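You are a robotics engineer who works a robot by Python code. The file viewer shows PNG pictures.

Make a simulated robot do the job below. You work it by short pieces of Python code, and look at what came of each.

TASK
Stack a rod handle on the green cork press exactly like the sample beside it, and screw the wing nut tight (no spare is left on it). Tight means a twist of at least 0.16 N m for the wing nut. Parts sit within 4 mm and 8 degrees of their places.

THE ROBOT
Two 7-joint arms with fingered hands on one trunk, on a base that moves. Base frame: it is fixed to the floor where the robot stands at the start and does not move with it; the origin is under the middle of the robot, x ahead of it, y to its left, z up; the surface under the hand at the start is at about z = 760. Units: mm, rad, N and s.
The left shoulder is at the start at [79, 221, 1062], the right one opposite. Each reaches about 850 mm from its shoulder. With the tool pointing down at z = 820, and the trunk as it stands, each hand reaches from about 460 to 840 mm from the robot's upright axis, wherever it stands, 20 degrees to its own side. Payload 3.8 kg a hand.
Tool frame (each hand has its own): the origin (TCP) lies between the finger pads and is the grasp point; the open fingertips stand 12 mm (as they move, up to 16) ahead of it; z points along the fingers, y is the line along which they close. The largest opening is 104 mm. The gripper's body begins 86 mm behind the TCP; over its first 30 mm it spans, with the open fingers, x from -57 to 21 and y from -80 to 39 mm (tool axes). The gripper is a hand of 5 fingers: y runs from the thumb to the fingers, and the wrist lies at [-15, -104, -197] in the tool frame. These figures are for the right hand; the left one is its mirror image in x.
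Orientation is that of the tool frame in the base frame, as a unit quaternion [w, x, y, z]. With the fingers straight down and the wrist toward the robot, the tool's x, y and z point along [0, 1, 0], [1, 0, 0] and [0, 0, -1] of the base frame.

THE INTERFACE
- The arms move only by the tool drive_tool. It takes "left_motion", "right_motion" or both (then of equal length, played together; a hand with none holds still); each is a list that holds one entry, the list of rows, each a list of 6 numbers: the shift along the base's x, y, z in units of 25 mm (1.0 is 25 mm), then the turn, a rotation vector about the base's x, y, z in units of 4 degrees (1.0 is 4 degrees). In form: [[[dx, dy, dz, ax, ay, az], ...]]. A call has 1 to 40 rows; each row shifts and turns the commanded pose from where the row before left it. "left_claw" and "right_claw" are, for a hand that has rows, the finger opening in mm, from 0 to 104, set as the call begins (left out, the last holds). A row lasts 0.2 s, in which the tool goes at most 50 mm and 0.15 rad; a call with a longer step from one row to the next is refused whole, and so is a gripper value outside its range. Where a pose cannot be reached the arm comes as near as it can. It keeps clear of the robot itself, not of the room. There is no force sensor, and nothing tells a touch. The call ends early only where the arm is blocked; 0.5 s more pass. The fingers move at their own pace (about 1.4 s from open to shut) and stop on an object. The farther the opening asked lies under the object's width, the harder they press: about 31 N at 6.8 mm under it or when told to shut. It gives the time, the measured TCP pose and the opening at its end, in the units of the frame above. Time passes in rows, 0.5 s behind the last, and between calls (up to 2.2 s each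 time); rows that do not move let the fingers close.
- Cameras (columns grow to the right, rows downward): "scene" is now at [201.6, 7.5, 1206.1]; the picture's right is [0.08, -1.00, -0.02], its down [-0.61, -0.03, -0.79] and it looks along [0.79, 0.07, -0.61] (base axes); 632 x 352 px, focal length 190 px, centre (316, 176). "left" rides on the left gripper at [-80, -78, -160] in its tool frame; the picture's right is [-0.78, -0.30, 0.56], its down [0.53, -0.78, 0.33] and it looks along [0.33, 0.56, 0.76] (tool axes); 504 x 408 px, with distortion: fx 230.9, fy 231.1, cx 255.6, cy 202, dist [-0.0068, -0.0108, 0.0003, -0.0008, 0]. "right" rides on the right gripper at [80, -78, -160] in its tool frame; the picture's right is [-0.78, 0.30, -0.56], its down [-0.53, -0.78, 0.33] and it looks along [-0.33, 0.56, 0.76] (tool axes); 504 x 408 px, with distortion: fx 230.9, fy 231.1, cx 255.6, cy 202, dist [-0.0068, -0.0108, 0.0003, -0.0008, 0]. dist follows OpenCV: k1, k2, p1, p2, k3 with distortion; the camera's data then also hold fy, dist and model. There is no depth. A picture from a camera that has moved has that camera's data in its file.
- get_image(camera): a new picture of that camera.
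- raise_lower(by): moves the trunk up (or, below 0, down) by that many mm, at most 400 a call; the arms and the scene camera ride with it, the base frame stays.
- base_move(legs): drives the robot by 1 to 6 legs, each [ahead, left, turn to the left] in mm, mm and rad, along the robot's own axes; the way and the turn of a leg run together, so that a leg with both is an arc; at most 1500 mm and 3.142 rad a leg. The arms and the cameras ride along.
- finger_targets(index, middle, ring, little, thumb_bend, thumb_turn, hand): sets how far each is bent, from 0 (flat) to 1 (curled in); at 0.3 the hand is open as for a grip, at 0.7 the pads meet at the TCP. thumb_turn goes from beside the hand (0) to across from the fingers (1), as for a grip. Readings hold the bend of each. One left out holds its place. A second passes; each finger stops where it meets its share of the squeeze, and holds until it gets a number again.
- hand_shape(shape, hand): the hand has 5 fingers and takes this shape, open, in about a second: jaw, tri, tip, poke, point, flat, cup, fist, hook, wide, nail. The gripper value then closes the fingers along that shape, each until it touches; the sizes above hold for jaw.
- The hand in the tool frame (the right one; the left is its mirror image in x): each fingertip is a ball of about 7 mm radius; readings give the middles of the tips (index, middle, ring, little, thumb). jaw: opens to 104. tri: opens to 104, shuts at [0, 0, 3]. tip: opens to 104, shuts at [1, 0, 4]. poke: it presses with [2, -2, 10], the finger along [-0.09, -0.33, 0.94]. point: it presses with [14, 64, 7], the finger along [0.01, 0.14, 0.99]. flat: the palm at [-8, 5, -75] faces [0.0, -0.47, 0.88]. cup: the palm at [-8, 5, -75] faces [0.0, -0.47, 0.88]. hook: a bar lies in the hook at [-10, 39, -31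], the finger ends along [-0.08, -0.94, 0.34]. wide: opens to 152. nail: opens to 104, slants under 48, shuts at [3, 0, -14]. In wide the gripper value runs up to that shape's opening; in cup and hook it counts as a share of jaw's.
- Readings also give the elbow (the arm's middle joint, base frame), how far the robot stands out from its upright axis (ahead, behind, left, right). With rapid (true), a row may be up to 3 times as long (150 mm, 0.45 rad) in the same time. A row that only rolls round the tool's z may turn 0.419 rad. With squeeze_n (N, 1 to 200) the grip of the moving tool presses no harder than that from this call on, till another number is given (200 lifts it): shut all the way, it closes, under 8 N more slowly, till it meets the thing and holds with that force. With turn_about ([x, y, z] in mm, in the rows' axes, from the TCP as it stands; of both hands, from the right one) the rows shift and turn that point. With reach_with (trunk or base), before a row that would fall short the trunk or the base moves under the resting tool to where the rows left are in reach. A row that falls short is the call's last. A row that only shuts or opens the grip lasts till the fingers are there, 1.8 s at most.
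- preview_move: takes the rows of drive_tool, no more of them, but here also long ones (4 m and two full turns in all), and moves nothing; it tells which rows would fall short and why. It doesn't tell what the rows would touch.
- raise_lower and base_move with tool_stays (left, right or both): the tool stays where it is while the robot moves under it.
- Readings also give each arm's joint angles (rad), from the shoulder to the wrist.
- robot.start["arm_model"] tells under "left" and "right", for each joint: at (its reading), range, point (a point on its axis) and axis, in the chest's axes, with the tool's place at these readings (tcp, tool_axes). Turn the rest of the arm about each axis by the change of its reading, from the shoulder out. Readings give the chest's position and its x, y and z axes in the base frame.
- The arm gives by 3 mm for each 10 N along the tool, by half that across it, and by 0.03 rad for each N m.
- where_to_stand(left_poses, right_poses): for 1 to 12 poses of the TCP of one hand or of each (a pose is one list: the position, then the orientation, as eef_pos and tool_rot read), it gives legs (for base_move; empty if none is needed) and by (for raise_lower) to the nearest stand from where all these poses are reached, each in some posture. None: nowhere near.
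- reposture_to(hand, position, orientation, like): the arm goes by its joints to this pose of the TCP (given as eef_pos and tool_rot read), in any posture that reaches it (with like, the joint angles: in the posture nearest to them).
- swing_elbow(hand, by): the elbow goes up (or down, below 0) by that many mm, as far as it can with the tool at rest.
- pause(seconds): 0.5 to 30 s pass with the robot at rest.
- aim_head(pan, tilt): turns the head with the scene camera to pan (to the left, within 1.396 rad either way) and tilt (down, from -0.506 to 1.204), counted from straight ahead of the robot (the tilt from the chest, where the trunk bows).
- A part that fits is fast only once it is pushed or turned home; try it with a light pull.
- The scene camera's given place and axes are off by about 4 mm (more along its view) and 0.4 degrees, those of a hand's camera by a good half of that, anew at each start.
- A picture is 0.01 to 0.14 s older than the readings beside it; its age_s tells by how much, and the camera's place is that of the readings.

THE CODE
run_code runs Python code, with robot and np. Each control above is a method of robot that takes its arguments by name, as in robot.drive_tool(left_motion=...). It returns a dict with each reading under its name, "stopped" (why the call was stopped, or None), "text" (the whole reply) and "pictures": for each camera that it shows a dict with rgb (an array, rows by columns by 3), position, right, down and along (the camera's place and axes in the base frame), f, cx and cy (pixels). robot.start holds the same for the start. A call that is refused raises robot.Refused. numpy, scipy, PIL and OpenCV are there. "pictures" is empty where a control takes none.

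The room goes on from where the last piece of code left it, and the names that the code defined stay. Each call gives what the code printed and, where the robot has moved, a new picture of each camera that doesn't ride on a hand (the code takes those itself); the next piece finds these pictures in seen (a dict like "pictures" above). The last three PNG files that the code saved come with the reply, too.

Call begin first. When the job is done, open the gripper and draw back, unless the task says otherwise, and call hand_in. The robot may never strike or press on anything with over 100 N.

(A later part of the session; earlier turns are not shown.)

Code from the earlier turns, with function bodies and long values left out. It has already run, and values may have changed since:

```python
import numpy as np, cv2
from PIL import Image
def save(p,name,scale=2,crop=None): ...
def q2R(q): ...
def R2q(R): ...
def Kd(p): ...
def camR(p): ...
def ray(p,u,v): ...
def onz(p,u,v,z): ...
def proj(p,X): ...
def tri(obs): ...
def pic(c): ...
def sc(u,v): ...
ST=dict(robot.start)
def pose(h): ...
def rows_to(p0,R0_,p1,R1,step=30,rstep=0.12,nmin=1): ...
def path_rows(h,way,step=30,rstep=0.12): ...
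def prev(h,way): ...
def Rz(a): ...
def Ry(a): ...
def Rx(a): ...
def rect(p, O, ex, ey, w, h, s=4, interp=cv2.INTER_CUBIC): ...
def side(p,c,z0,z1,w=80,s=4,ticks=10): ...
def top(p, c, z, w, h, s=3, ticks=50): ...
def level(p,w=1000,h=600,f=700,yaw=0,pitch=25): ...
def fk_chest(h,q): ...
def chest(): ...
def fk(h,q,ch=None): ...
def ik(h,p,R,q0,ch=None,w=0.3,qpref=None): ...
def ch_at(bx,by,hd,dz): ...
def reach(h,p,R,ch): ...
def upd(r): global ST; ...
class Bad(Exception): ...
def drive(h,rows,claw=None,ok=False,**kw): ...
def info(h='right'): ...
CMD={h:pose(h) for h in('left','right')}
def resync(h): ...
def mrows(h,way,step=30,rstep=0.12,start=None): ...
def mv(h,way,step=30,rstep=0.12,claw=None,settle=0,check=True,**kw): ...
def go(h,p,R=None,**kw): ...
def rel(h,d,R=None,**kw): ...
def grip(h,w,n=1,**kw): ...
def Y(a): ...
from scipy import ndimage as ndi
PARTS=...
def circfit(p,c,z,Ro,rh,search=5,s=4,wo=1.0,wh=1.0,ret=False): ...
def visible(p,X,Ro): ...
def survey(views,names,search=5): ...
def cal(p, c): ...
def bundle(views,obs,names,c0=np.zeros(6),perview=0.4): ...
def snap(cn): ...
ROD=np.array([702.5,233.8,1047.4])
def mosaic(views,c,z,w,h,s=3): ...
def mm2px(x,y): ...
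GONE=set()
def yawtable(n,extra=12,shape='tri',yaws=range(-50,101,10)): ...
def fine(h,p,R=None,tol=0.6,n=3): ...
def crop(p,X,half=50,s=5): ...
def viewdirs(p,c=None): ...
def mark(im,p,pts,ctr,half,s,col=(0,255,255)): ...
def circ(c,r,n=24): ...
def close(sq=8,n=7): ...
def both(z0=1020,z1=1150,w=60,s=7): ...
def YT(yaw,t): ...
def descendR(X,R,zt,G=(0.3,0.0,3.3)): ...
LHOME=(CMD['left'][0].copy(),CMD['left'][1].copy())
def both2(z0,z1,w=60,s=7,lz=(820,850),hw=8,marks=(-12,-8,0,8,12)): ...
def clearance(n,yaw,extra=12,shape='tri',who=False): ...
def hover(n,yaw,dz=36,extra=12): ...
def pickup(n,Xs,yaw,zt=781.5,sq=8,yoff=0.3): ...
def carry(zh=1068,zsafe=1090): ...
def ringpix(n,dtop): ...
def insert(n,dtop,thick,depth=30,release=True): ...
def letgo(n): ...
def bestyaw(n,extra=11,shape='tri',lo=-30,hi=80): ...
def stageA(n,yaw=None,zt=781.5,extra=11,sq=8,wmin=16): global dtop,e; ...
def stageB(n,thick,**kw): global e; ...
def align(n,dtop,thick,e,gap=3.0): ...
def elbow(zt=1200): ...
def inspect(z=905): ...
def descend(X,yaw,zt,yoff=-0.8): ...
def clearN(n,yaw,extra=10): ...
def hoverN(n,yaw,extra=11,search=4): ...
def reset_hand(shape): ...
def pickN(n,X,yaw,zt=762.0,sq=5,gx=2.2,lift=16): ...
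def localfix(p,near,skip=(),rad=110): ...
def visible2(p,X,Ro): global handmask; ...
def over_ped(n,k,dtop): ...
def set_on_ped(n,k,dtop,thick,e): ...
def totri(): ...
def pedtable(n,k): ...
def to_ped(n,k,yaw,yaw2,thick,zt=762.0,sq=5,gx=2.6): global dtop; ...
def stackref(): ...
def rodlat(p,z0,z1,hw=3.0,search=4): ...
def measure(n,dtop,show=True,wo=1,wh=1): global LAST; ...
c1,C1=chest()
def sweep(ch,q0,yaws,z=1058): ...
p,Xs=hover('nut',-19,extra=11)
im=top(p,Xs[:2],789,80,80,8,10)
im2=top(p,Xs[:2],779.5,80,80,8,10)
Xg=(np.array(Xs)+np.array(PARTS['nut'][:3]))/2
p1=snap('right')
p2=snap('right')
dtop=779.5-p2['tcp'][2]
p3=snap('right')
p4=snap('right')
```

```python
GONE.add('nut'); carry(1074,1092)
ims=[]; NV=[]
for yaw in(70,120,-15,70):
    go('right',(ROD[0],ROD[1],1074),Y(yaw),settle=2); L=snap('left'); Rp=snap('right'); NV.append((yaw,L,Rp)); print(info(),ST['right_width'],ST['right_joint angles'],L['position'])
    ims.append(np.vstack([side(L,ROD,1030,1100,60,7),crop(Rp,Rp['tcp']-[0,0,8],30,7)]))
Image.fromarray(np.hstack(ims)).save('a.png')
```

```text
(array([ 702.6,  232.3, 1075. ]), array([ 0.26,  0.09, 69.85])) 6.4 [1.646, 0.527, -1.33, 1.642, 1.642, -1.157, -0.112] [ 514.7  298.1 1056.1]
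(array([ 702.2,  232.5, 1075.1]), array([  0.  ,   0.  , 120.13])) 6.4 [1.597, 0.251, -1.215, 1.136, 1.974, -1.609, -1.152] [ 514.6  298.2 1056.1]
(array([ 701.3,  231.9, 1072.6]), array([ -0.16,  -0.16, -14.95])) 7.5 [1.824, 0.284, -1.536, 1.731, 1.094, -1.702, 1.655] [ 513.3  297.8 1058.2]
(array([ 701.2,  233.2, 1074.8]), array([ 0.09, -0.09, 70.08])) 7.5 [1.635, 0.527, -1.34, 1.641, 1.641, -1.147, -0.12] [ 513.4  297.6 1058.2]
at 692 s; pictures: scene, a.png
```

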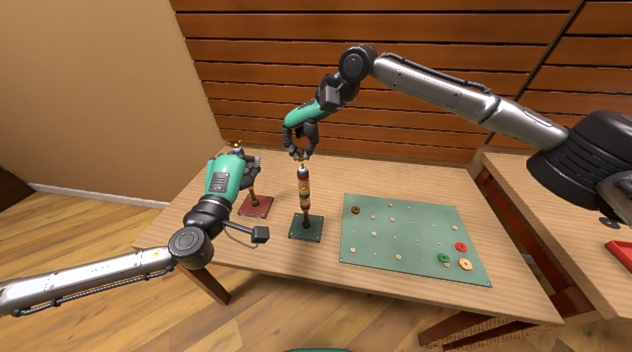

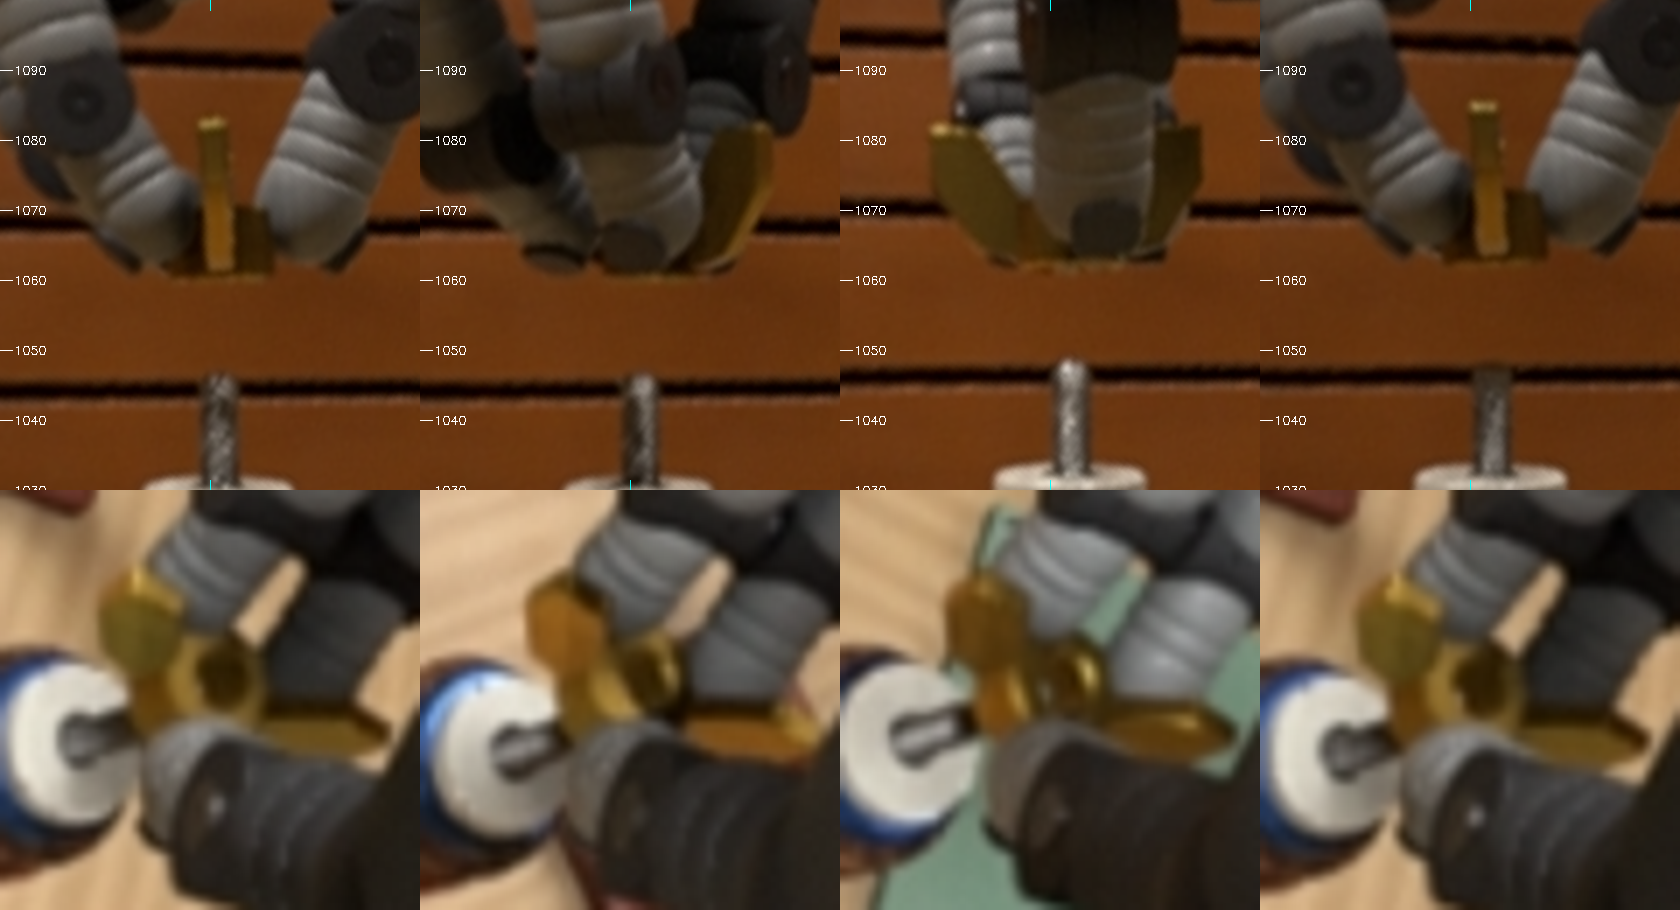

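```python
for yaw,L,Rp in NV:
    t=Rp['tcp']; C,_=circfit(Rp,t[:2],t[2]-4,7,3.2,3,wo=0.5); W,_=circfit(Rp,ROD[:2],1032,10.7,4,3)
    print(yaw,'hub in tool',Rp['R'].T@(C-t),'washer',W)
def YN(a,d=-3): return Y(a)@Rx(d)
go('right',(ROD[0]+1,ROD[1]-0.5,1065),YN(70),step=5,settle=2)
def nutview(z0=1025,z1=1085):
    L=snap('left'); Rp=snap('right'); t=Rp['tcp']
    C,_=circfit(Rp,t[:2],t[2]-4,7,3.2,3,wo=0.5); W,_=circfit(Rp,ROD[:2],1032,10.7,4,3)
    print('tcp',t,'hub',C,'washer',W,'d',C[:2]-W[:2],'w',ST['right_width'],'cmd-meas',CMD['right'][0]-t)
    a=side(L,ROD+viewdirs(L)[1]*2.3,z0,z1,60,10,5)
    c_=t-[0,0,12]; b=crop(Rp,c_,30,10); mark(b,Rp,np.vstack([circ(C,7,16),circ(C,3.2,10)]),c_,30,10); mark(b,Rp,circ(W,10.7),c_,30,10,(255,0,255))
    return np.hstack([a,b]),L,Rp
im,L,Rp=nutview(); Image.fromarray(im).save('a.png')
```

```text
70 hub in tool [2.32 0.97 4.01] washer [ 702.51  233.56 1032.  ]
120 hub in tool [2.92 1.89 4.  ] washer [ 702.85  234.26 1032.  ]
-15 hub in tool [2.35 0.77 4.  ] washer [ 702.3   234.94 1032.  ]
70 hub in tool [2.26 0.16 4.  ] washer [ 701.58  233.23 1032.  ]
tcp [ 702.9  233.  1064.4] hub [ 703.29  235.06 1060.4 ] washer [ 703.51  234.26 1032.  ] d [-0.22  0.8 ] w 7.5 cmd-meas [0.6 0.3 0.6]
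at 693 s; pictures: scene, a.png
```

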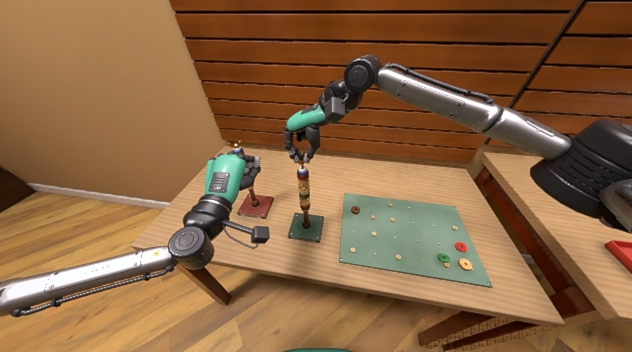

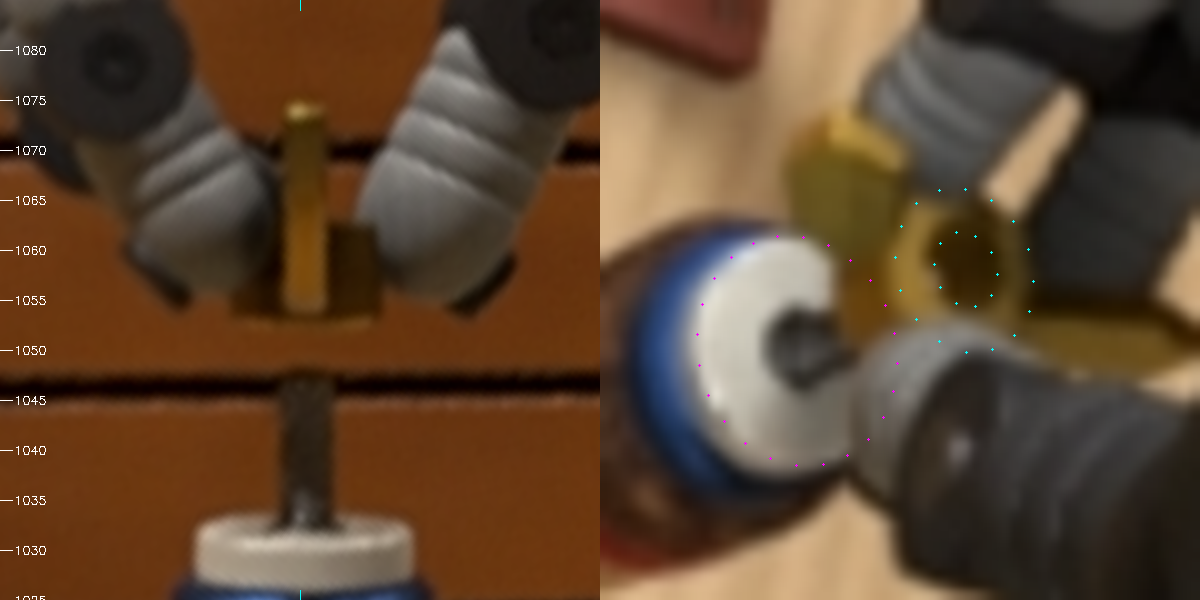

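```python
a=side(Rp,ROD,1015,1085,50,10,5)
for y in range(0,a.shape[0],20): cv2.line(a,(250,y),(250,y+5),(0,255,255),1)
print(viewdirs(Rp))
rel('right',(0.2,-0.2,-4),step=2,settle=2); im1,L,Rp=nutview()
rel('right',(0,0,-3),step=1.5,settle=2); im2,L,Rp=nutview()
Image.fromarray(np.vstack([im1,im2])).save('a.png'); Image.fromarray(a).save('b.png')
```

```text
(array([0.9 , 0.44, 0.  ]), array([ 0.44, -0.9 ,  0.  ]))
tcp [ 703.5  232.3 1060.6] hub [ 702.14  234.45 1056.6 ] washer [ 702.94  234.19 1032.  ] d [-0.8   0.26] w 7.5 cmd-meas [0.2 0.8 0.4]
tcp [ 702.6  231.2 1058.4] hub [ 702.66  233.86 1054.4 ] washer [ 703.43  233.68 1032.  ] d [-0.77  0.18] w 7.6 cmd-meas [ 1.1  1.9 -0.4]
at 695 s; pictures: scene, a.png, b.png
```

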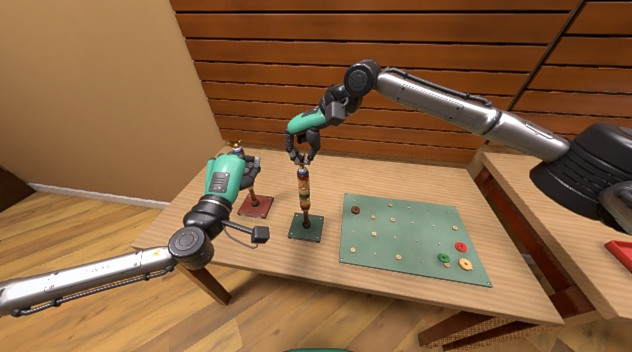

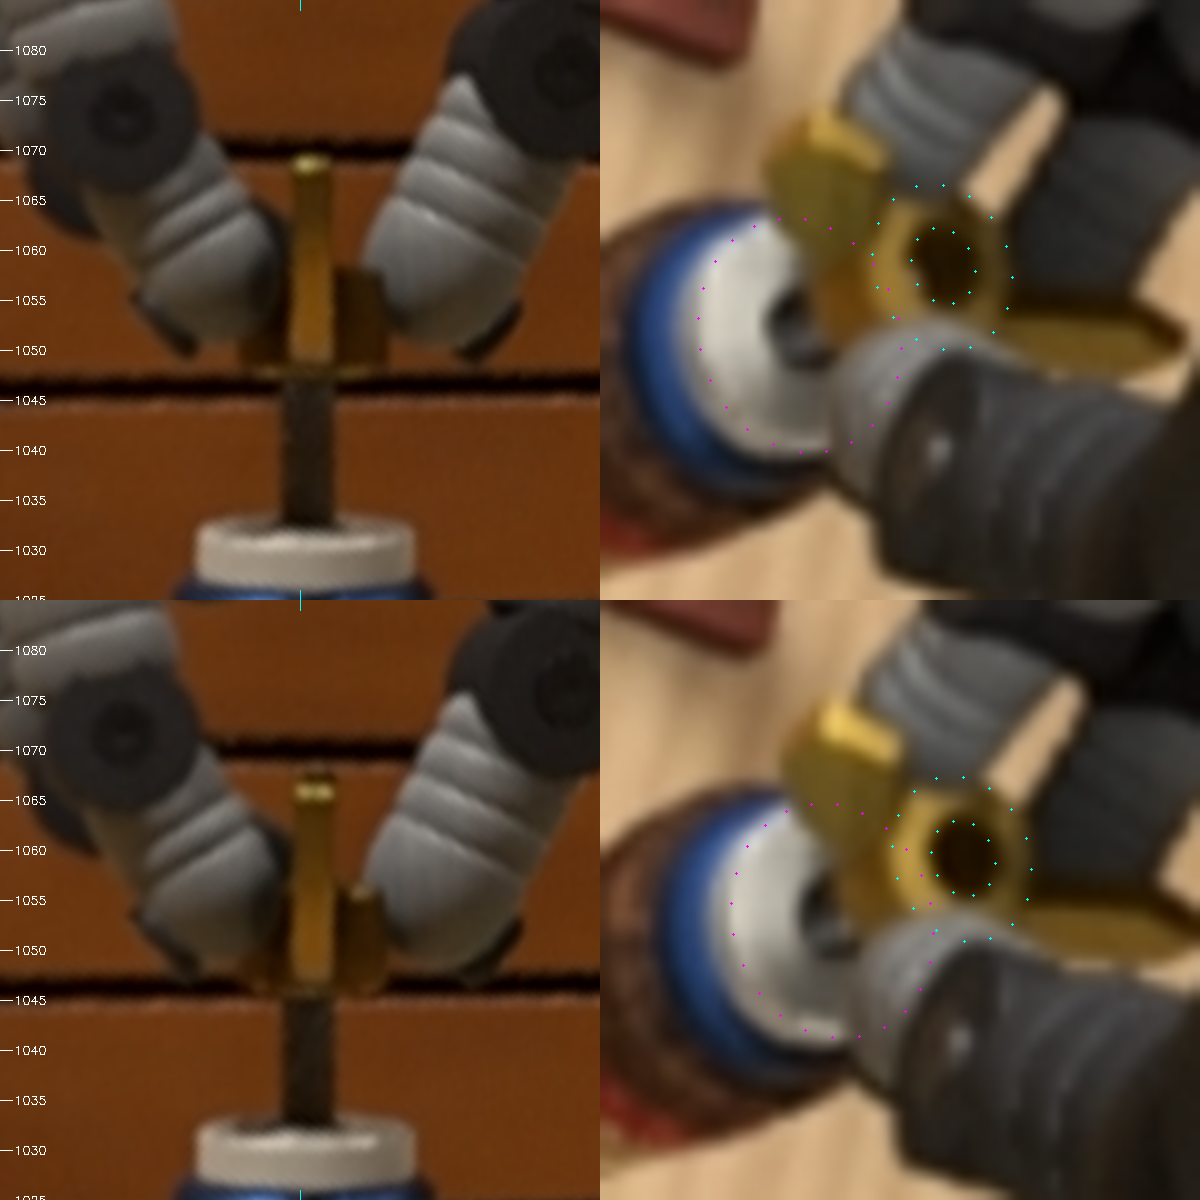

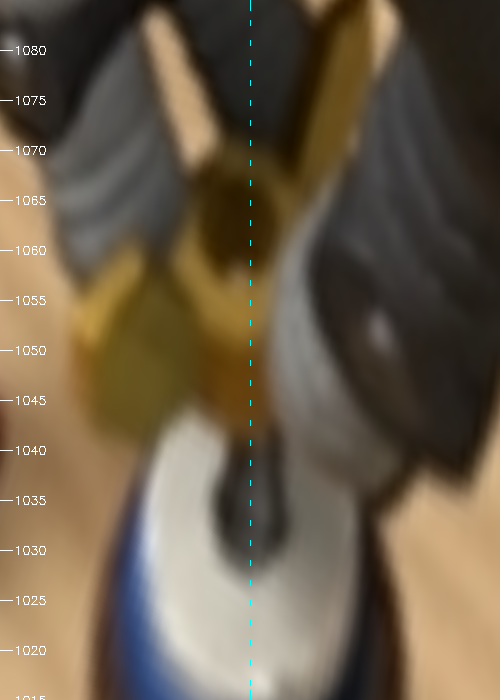

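```python
def nutview2(z0=1025,z1=1085):
    im,L,Rp=nutview(z0,z1)
    a=side(Rp,ROD,z0-5,z1-5,40,10,5)
    for y in range(0,a.shape[0],20): cv2.line(a,(200,y),(200,y+5),(0,255,255),1)
    return np.hstack([im,a]),L,Rp
rel('right',(0,0,4.5),step=3,settle=1); rel('right',(2.0,0,0),settle=2)
im1,L,Rp=nutview2(); Image.fromarray(im1).save('a.png')
```

```text
tcp [ 705.9  233.  1062.4] hub [ 704.84  235.83 1058.4 ] washer [ 702.71  235.78 1032.  ] d [2.12 0.04] w 7.4 cmd-meas [-0.2  0.1  0.1]
at 696 s; pictures: scene, a.png
```

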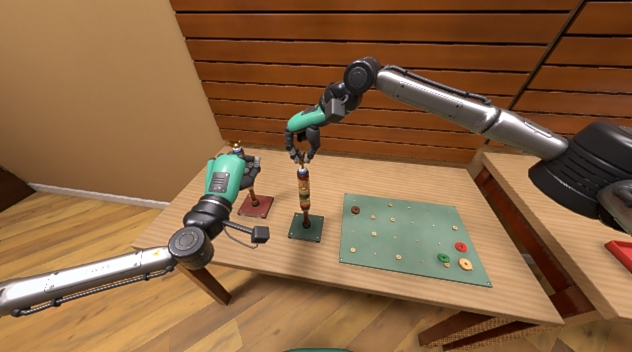

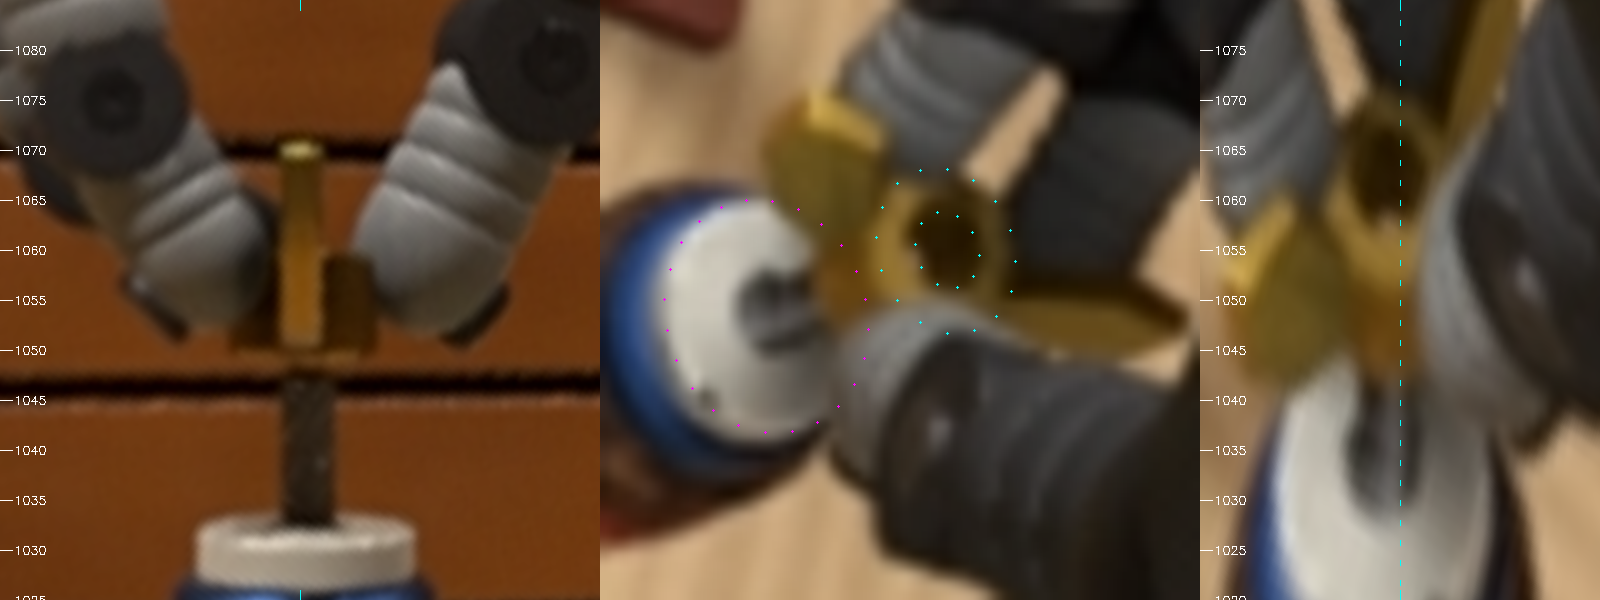

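```python
rel('right',(-0.5,-0.2,-4),step=2,settle=2); im1,L,Rp=nutview2()
rel('right',(0,0,-2),step=1.5,settle=2); im2,L,Rp=nutview2()
Image.fromarray(np.vstack([im1,im2])).save('a.png')
```

```text
tcp [ 706.   233.1 1058.3] hub [ 704.16  233.93 1054.3 ] washer [ 703.03  233.3  1032.  ] d [1.13 0.63] w 6.7 cmd-meas [-0.8 -0.2  0.2]
tcp [ 704.2  232.5 1056.3] hub [ 705.23  234.03 1052.3 ] washer [ 704.21  233.35 1032.  ] d [1.02 0.67] w 6.7 cmd-meas [1.  0.4 0.2]
at 698 s; pictures: scene, a.png
```

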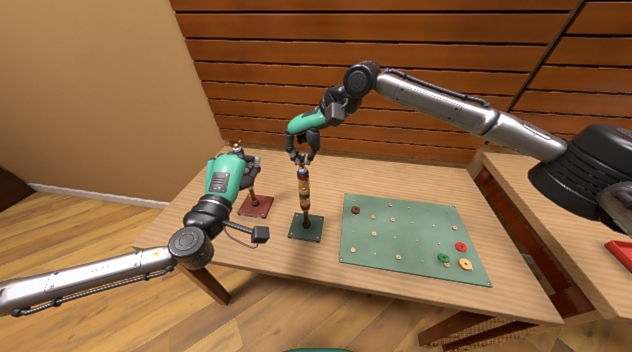

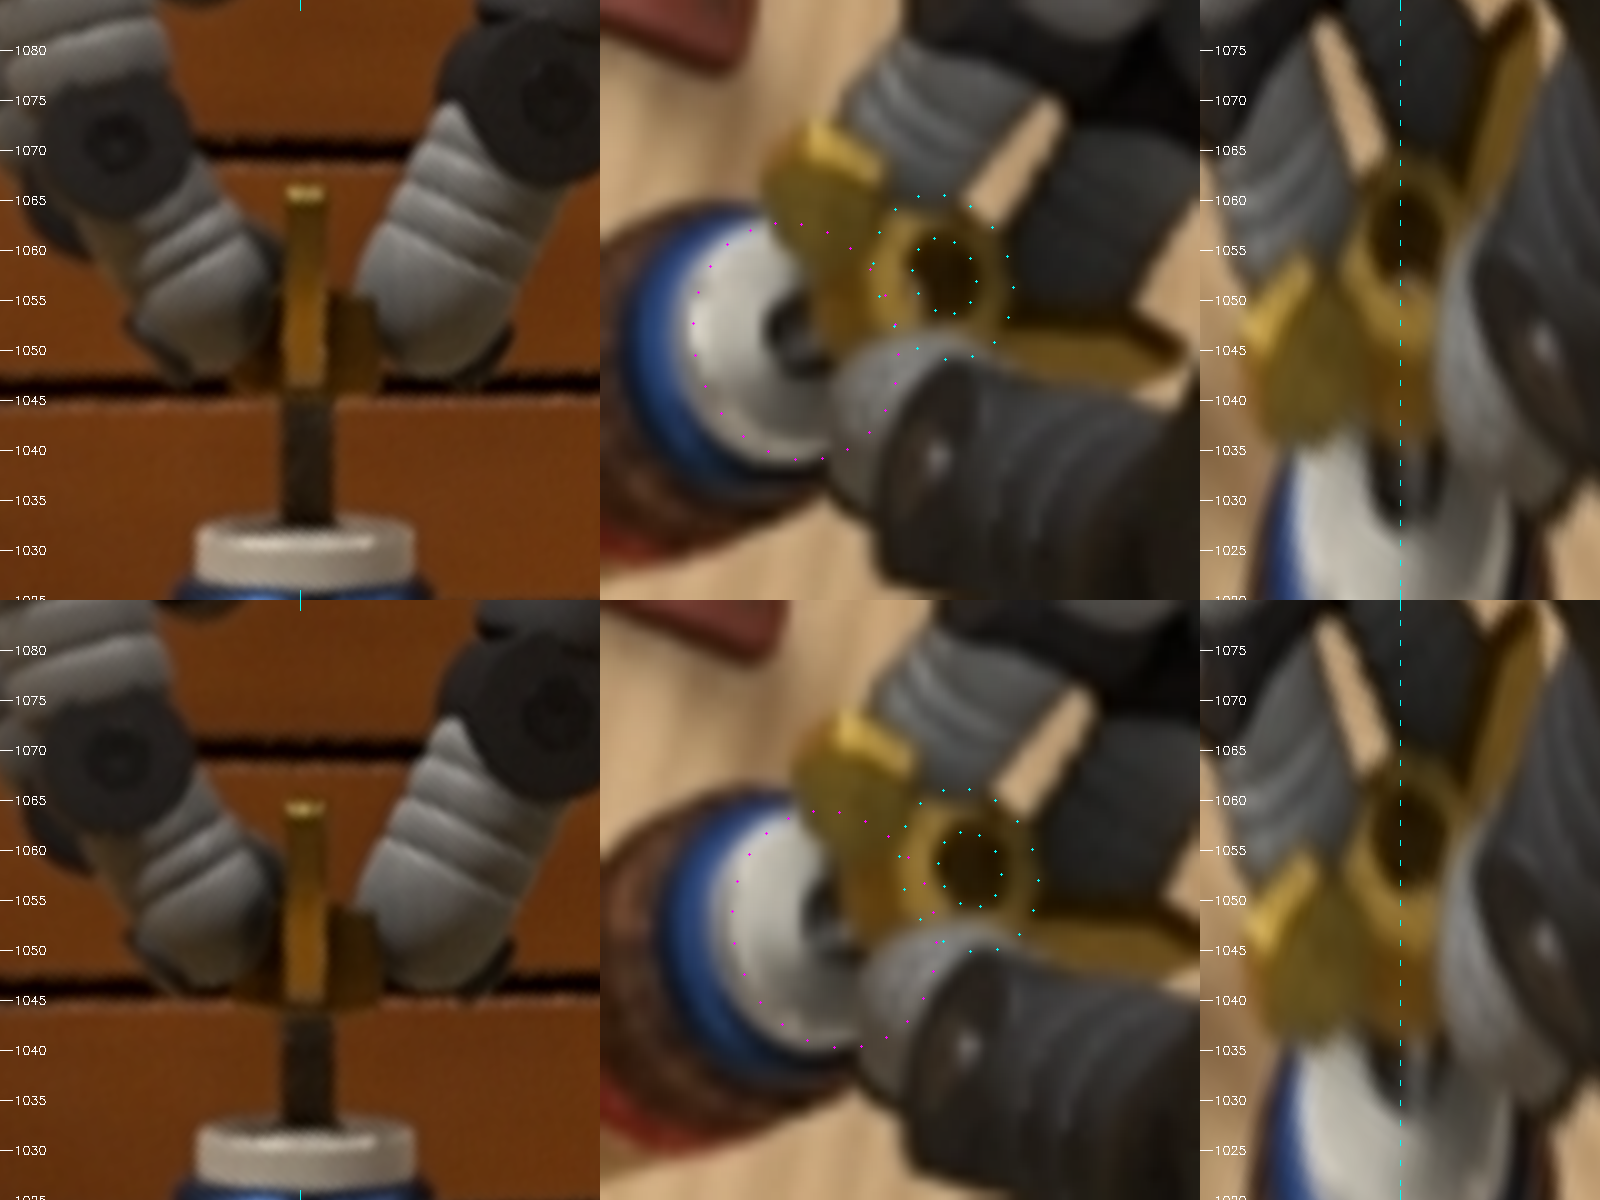

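```python
rel('right',(0,0,-2),step=1,settle=2); im1,L,Rp=nutview2()
Image.fromarray(im1).save('a.png')
```

```text
tcp [ 704.3  231.7 1054.5] hub [ 703.38  233.88 1050.5 ] washer [ 703.74  235.03 1032.  ] d [-0.36 -1.16] w 6.7 cmd-meas [0.9 1.2 0. ]
at 699 s; pictures: scene, a.png
```

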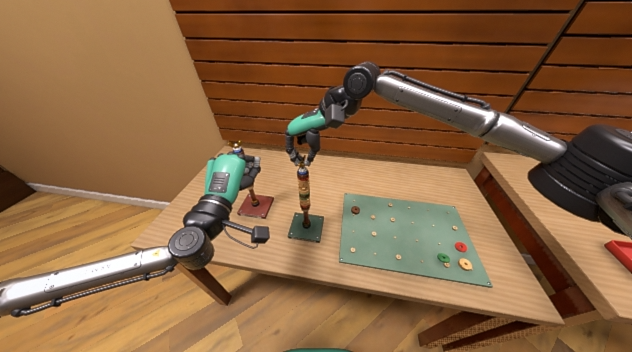

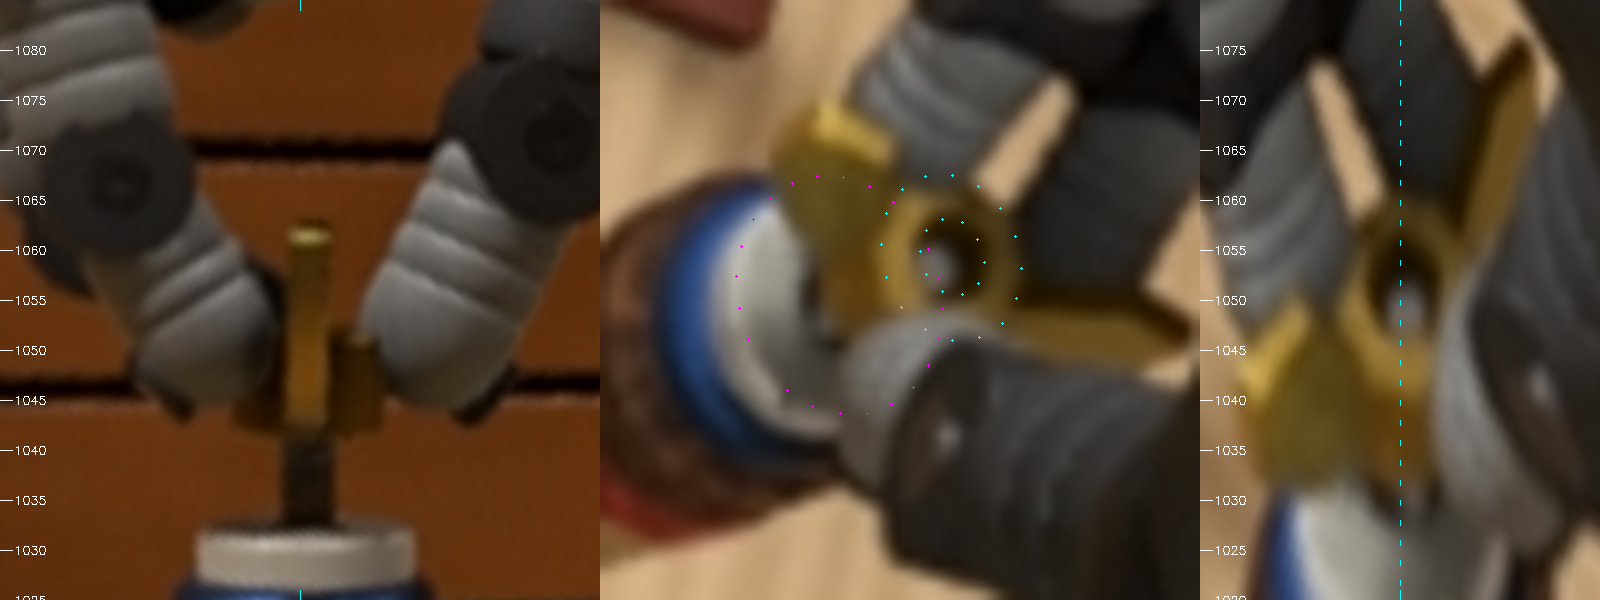

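```python
def lv(z0=1025,z1=1075,w=44,s=9):
    L=snap('left'); return side(L,ROD+viewdirs(L)[1]*2.9,z0,z1,w,s,5)
ims=[]
for i in range(3):
    rel('right',(0,0,-1.5),step=1,settle=2); ims.append(lv()); print(pose('right')[0],CMD['right'][0],ST['right_width'])
Image.fromarray(np.hstack(ims)).save('a.png')
```

```text
[ 704.5  232.7 1052.3] [ 705.2  232.9 1053. ] 6.7
[ 704.8  232.1 1051.2] [ 705.2  232.9 1051.5] 7.0
[ 704.9  232.1 1050.8] [ 705.2  232.9 1050. ] 7.0
at 702 s; pictures: scene, a.png
```

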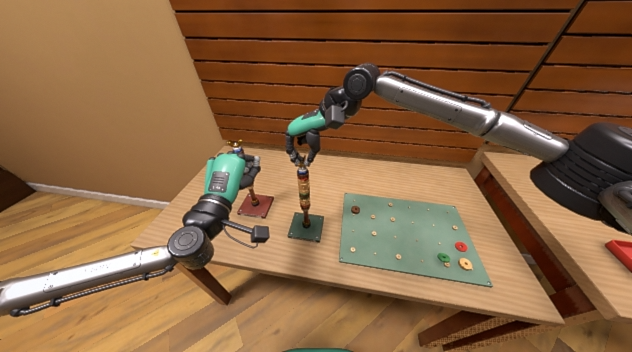

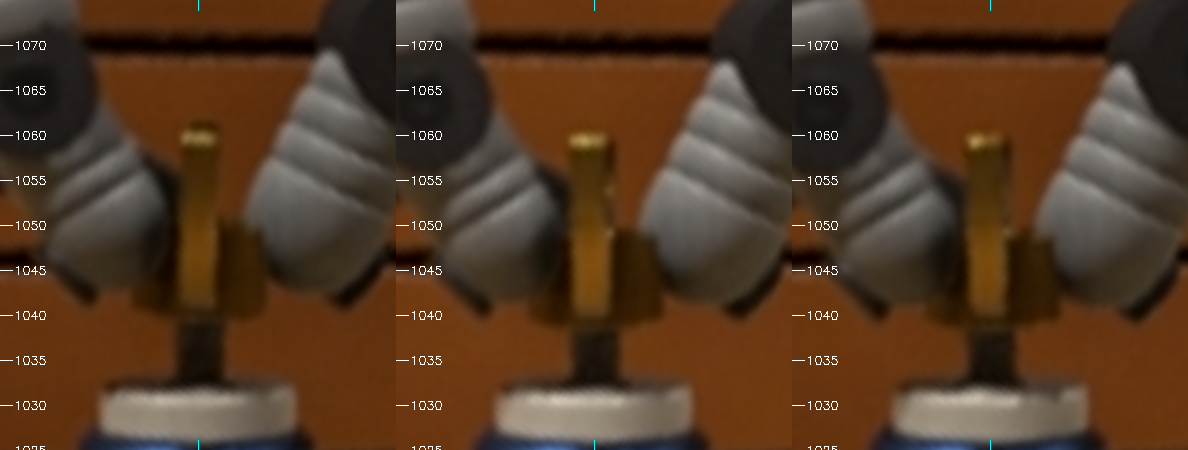

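```python
AX=np.array([703.4,234.5]); G=np.array([2.2,1.2,0])
def npose(a,z,d=0,G_=None):
    R=YN(a,d); g=R@(G if G_ is None else G_); return np.array([AX[0]-g[0],AX[1]-g[1],z]),R
def turn(a0,a1,z0,z1,d=0,da=7.5,G_=None,settle=1,**kw):
    n=int(np.ceil(abs(a1-a0)/da)); way=[npose(a0+(a1-a0)*i/n,z0+(z1-z0)*i/n,d,G_) for i in range(1,n+1)]
    return mv('right',way,step=30,rstep=.149,settle=settle,**kw)
ims=[]
for a0,a1,z0,z1 in[(70,25,1050,1049.8),(25,-20,1049.8,1049.6),(-20,-45,1049.6,1049.4)]:
    turn(a0,a1,z0,z1,-3,da=5); ims.append(lv()); print(info(),CMD['right'][0],ST['right_width'],ST['right_joint angles'])
Rp=snap('right'); ims.append(cv2.resize(crop(Rp,Rp['tcp']-[0,0,8],30,8),(450,450)))
Image.fromarray(np.hstack(ims)).save('a.png')
```

```text
(array([ 702.9,  231.8, 1051.3]), array([ 0.98, -3.27, 25.09])) [ 703.24  232.   1049.8 ] 7.8 [1.674, 0.532, -1.471, 1.899, 1.044, -1.251, 0.998]
(array([ 701.2,  232.6, 1050.6]), array([ -0.24,  -3.18, -19.88])) [ 701.52  232.84 1049.6 ] 7.8 [1.737, 0.257, -1.527, 1.749, 0.967, -1.778, 1.752]
(array([ 701.2,  233.6, 1050.8]), array([ -1.16,  -2.99, -44.81])) [ 701.    233.79 1049.4 ] 8.2 [1.946, 0.072, -1.744, 1.527, 1.29, -1.843, 2.152]
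at 707 s; pictures: scene, a.png
```

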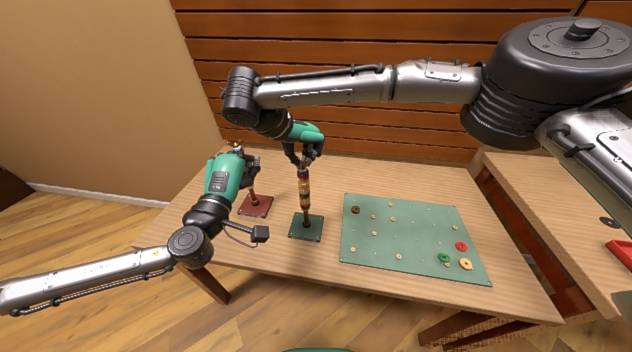

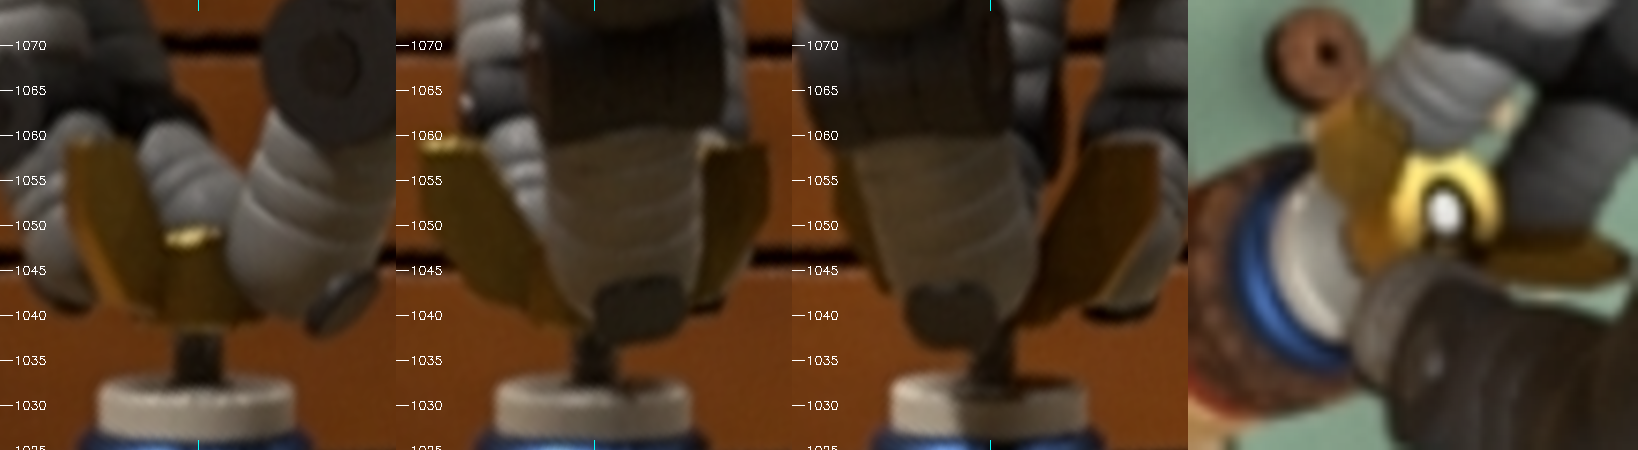

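```python
G=np.array([1.0,0.0,0])
def release_back(a1=135,zup=1079,look=True):
    grip('right',26,n=1)
    p=CMD['right'][0]; go('right',(p[0],p[1],zup),step=15)
    a0=np.degrees(np.arctan2(CMD['right'][1][1,1],CMD['right'][1][0,1]))
    im=lv() if look else None
    turn(a0,a1,zup,zup,0,da=8)
    return im
def stroke(z,a0=135,a1=-45,dz=-0.6,sq=10,da=7.5):
    mv('right',[npose(a0,z)],step=8,settle=1)
    grip('right',0,n=1,squeeze_n=sq); drive('right',[[0]*6]*4); w0=ST['right_width']
    turn(a0,a1,z,z+dz,0,da=da)
    print('w',w0,ST['right_width'],info(),CMD['right'][0],ST['right_joint angles'],[ST['right_fingertips'][i] for i in(0,1,4)])
im0=release_back(); print(ST['right_joint angles'],info()); im1=lv()
stroke(1049.8); im2=lv(); im3=release_back()
Image.fromarray(np.hstack([im0,im1,im2,im3])).save('a.png')
```

```text
[1.689, 0.129, -1.361, 0.908, 2.121, -1.737, -1.47] (array([ 703.8,  233.8, 1079.2]), array([  0.31,   0.31, 135.43]))
w 7.0 7.1 (array([ 703.8,  233.6, 1050.9]), array([  0.25,  -0.42, -45.08])) [ 702.69  233.79 1049.2 ] [1.944, 0.093, -1.714, 1.511, 1.309, -1.834, 2.126] [[8.6, 6.5, 3.9], [-8.9, 9.5, 2.7], [1.3, -14.4, 3.1]]
at 732 s; pictures: scene, a.png
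```

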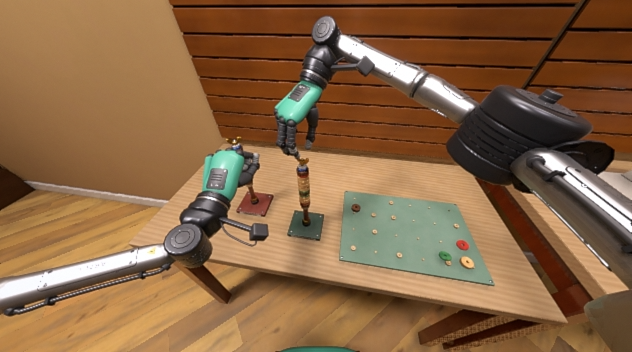

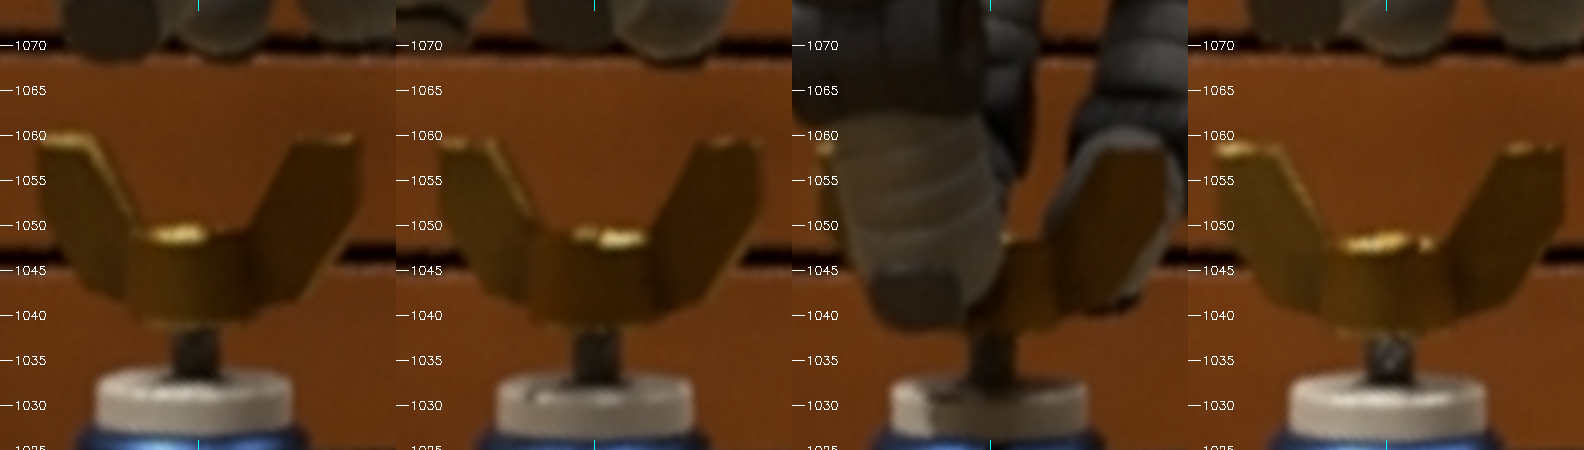

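```python
def gap(im,s=9,z1=1075):
    f=ndi.gaussian_filter(im.astype(np.float32),(1.5,3,0))
    gold=(f[...,1]-f[...,2]*0.6)/(f[...,0]+1)
    tops=[]
    for c0,c1 in((int(5*s),int(8*s)),(int(36*s),int(39*s))):
        pr=gold[:,c0:c1].mean(1); d=np.gradient(pr); lo,hi=int((z1-1062)*s),int((z1-1049)*s); tops.append(z1-(lo+np.argmax(d[lo:hi])+.5)/s)
    pr=f[:,int(19*s):int(25*s),0].mean(1); d=np.gradient(pr); lo=int((z1-1029)*s); wb=z1-(lo+np.argmin(d[lo:])+.5)/s
    return np.array(tops)-wb
def lv(z0=1022,z1=1075,w=44,s=9):
    L=snap('left'); return side(L,ROD+viewdirs(L)[1]*2.9,z0,z1,w,s,5)
print(gap(lv()))
ims=[]; zc=1049.6
for i in range(5):
    zc-=0.65; stroke(zc); im=release_back(); print(gap(im)); ims.append(im)
    if ST['right_elbow'][2]>1290: print('elbow high',ST['right_elbow'])
Image.fromarray(np.hstack(ims[1:])).save('a.png')
```

```text
[31.44 32.22]
w 8.5 7.9 (array([ 704.4,  235.1, 1052.5]), array([  0.33,  -0.5 , -44.82])) [ 702.69  233.79 1048.35] [1.981, 0.093, -1.73, 1.52, 1.342, -1.82, 2.129] [[8.3, 9.5, 3.8], [-9.1, 9.9, 3.2], [0.9, -11.6, 3.2]]
[31.11 31.44]
w 4.0 4.0 (array([ 705.1,  234.2, 1050.2]), array([  0.42,  -0.42, -44.87])) [ 702.69  233.79 1047.7 ] [1.981, 0.089, -1.74, 1.517, 1.342, -1.812, 2.133] [[8.9, 6.4, 4.4], [-7.5, 9.3, 4.5], [-0.8, -13.3, 3.3]]
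[33.22 33.56]
w 5.1 3.8 (array([ 701.8,  234.6, 1050.3]), array([  0.25,  -0.25, -44.46])) [ 702.69  233.79 1047.05] [1.918, 0.098, -1.691, 1.518, 1.281, -1.85, 2.119] [[8.7, 8.2, 3.4], [-8.0, 10.2, 4.7], [1.2, -12.1, 4.7]]
[30.   30.44]
w 7.6 6.6 (array([ 702.3,  233.3, 1051.4]), array([  0.17,  -0.33, -44.72])) [ 702.69  233.79 1046.4 ] [1.925, 0.091, -1.698, 1.51, 1.292, -1.847, 2.117] [[8.9, 7.7, 4.0], [-8.7, 10.0, 4.2], [0.1, -11.6, 3.8]]
[29.22 29.89]
w 7.6 4.9 (array([ 703.5,  232.4, 1054.3]), array([  0.5 ,  -0.17, -44.72])) [ 702.69  233.79 1045.75] [1.927, 0.101, -1.696, 1.515, 1.293, -1.84, 2.115] [[6.0, 5.0, 1.5], [-9.6, 9.1, 4.2], [-1.0, -6.2, 1.4]]
[29.22 29.44]
at 816 s; pictures: scene, a.png
```

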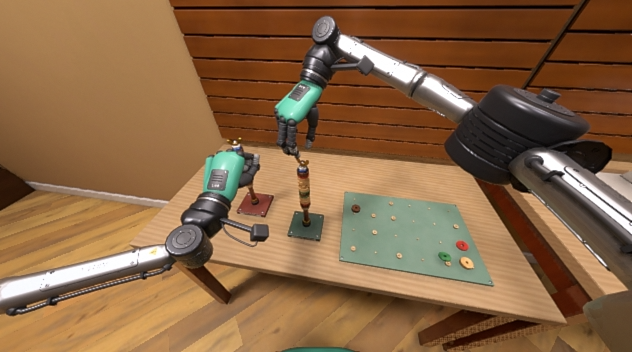

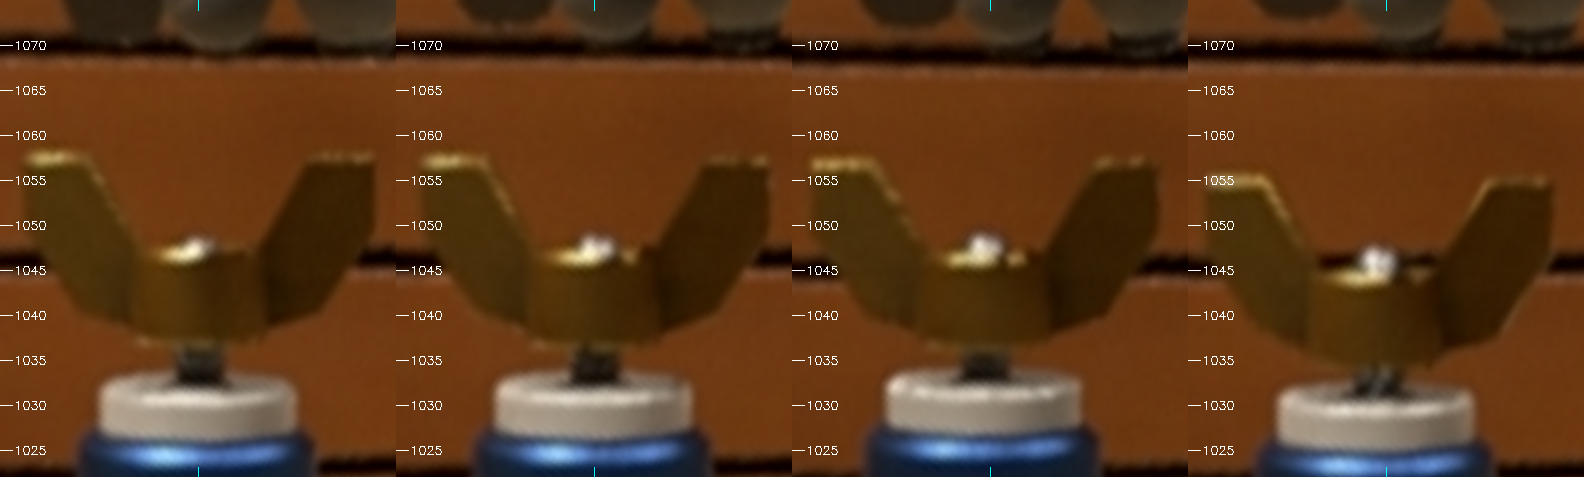

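```python
print(info(),CMD['right'][0]); print(ST['text'])
mv('right',[npose(135,1049)],step=8,settle=2); print(info(),CMD['right'][0]); a=lv(w=60)
Rp=snap('right'); b=cv2.resize(crop(Rp,Rp['tcp']-[0,0,8],35,8),(477,477))
Image.fromarray(np.hstack([a,b])).save('a.png')
```

```text
(array([ 703.9,  234.3, 1083.6]), array([  0.31,  -0.1 , 135.9 ])) [ 704.11  235.21 1079.  ]
t: 816.0
left_eef_pos: [700.3, 358.1, 1045.6]
left_tool_rot: [0.372, 0.645, 0.578, 0.334]
left_width: 0.0
left_shape: fist
left_bend: [1.0, 1.0, 1.0, 1.0, 0.86, 0.85]
left_fingertips: [[-4.6, -5.2, -56.3], [10.0, -7.1, -57.3], [24.4, -8.9, -62.9], [36.8, -9.5, -66.5], [-20.1, 17.9, -20.5]]
left_joint angles: [0.815, 1.239, -1.258, 2.429, -0.75, -1.101, 1.772]
left_elbow: [331.6, 682.9, 1107.8]
right_eef_pos: [703.9, 234.3, 1083.6]
right_tool_rot: [-0.001, -0.39, 0.921, 0.002]
right_width: 26.8
right_shape: tri
right_bend: [0.6, 0.6, 0.95, 0.96, 0.59, 1.0]
right_fingertips: [[8.0, 20.2, 4.0], [-8.7, 20.9, 3.4], [-24.8, -7.0, -54.3], [-35.8, -8.2, -61.5], [0.0, -20.5, 3.0]]
right_joint angles: [1.705, 0.127, -1.333, 0.908, 2.115, -1.761, -1.461]
right_elbow: [542.3, -30.0, 1213.6]
right joints allow a turn about the tool's z of: [4.189, -0.349]
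trunk travel left (down, up): [-270.0, 186.0]
robot x, y, heading: [209.8, 202.9, -0.0]
stands out: [643.0, 359.0, 554.0, 354.0]
chest position: [206.2, 199.7, 1198.2]
chest axes: [[0.9956, 0.0, -0.0933], [0.0, 1.0, -0.0004], [0.0933, 0.0004, 0.9956]]
head pan, tilt: [0.0, 0.649]
(array([ 704.7,  234. , 1053.5]), array([  0.1 ,   0.1 , 135.65])) [ 704.11  235.21 1049.  ]
at 817 s; pictures: scene, a.png
```

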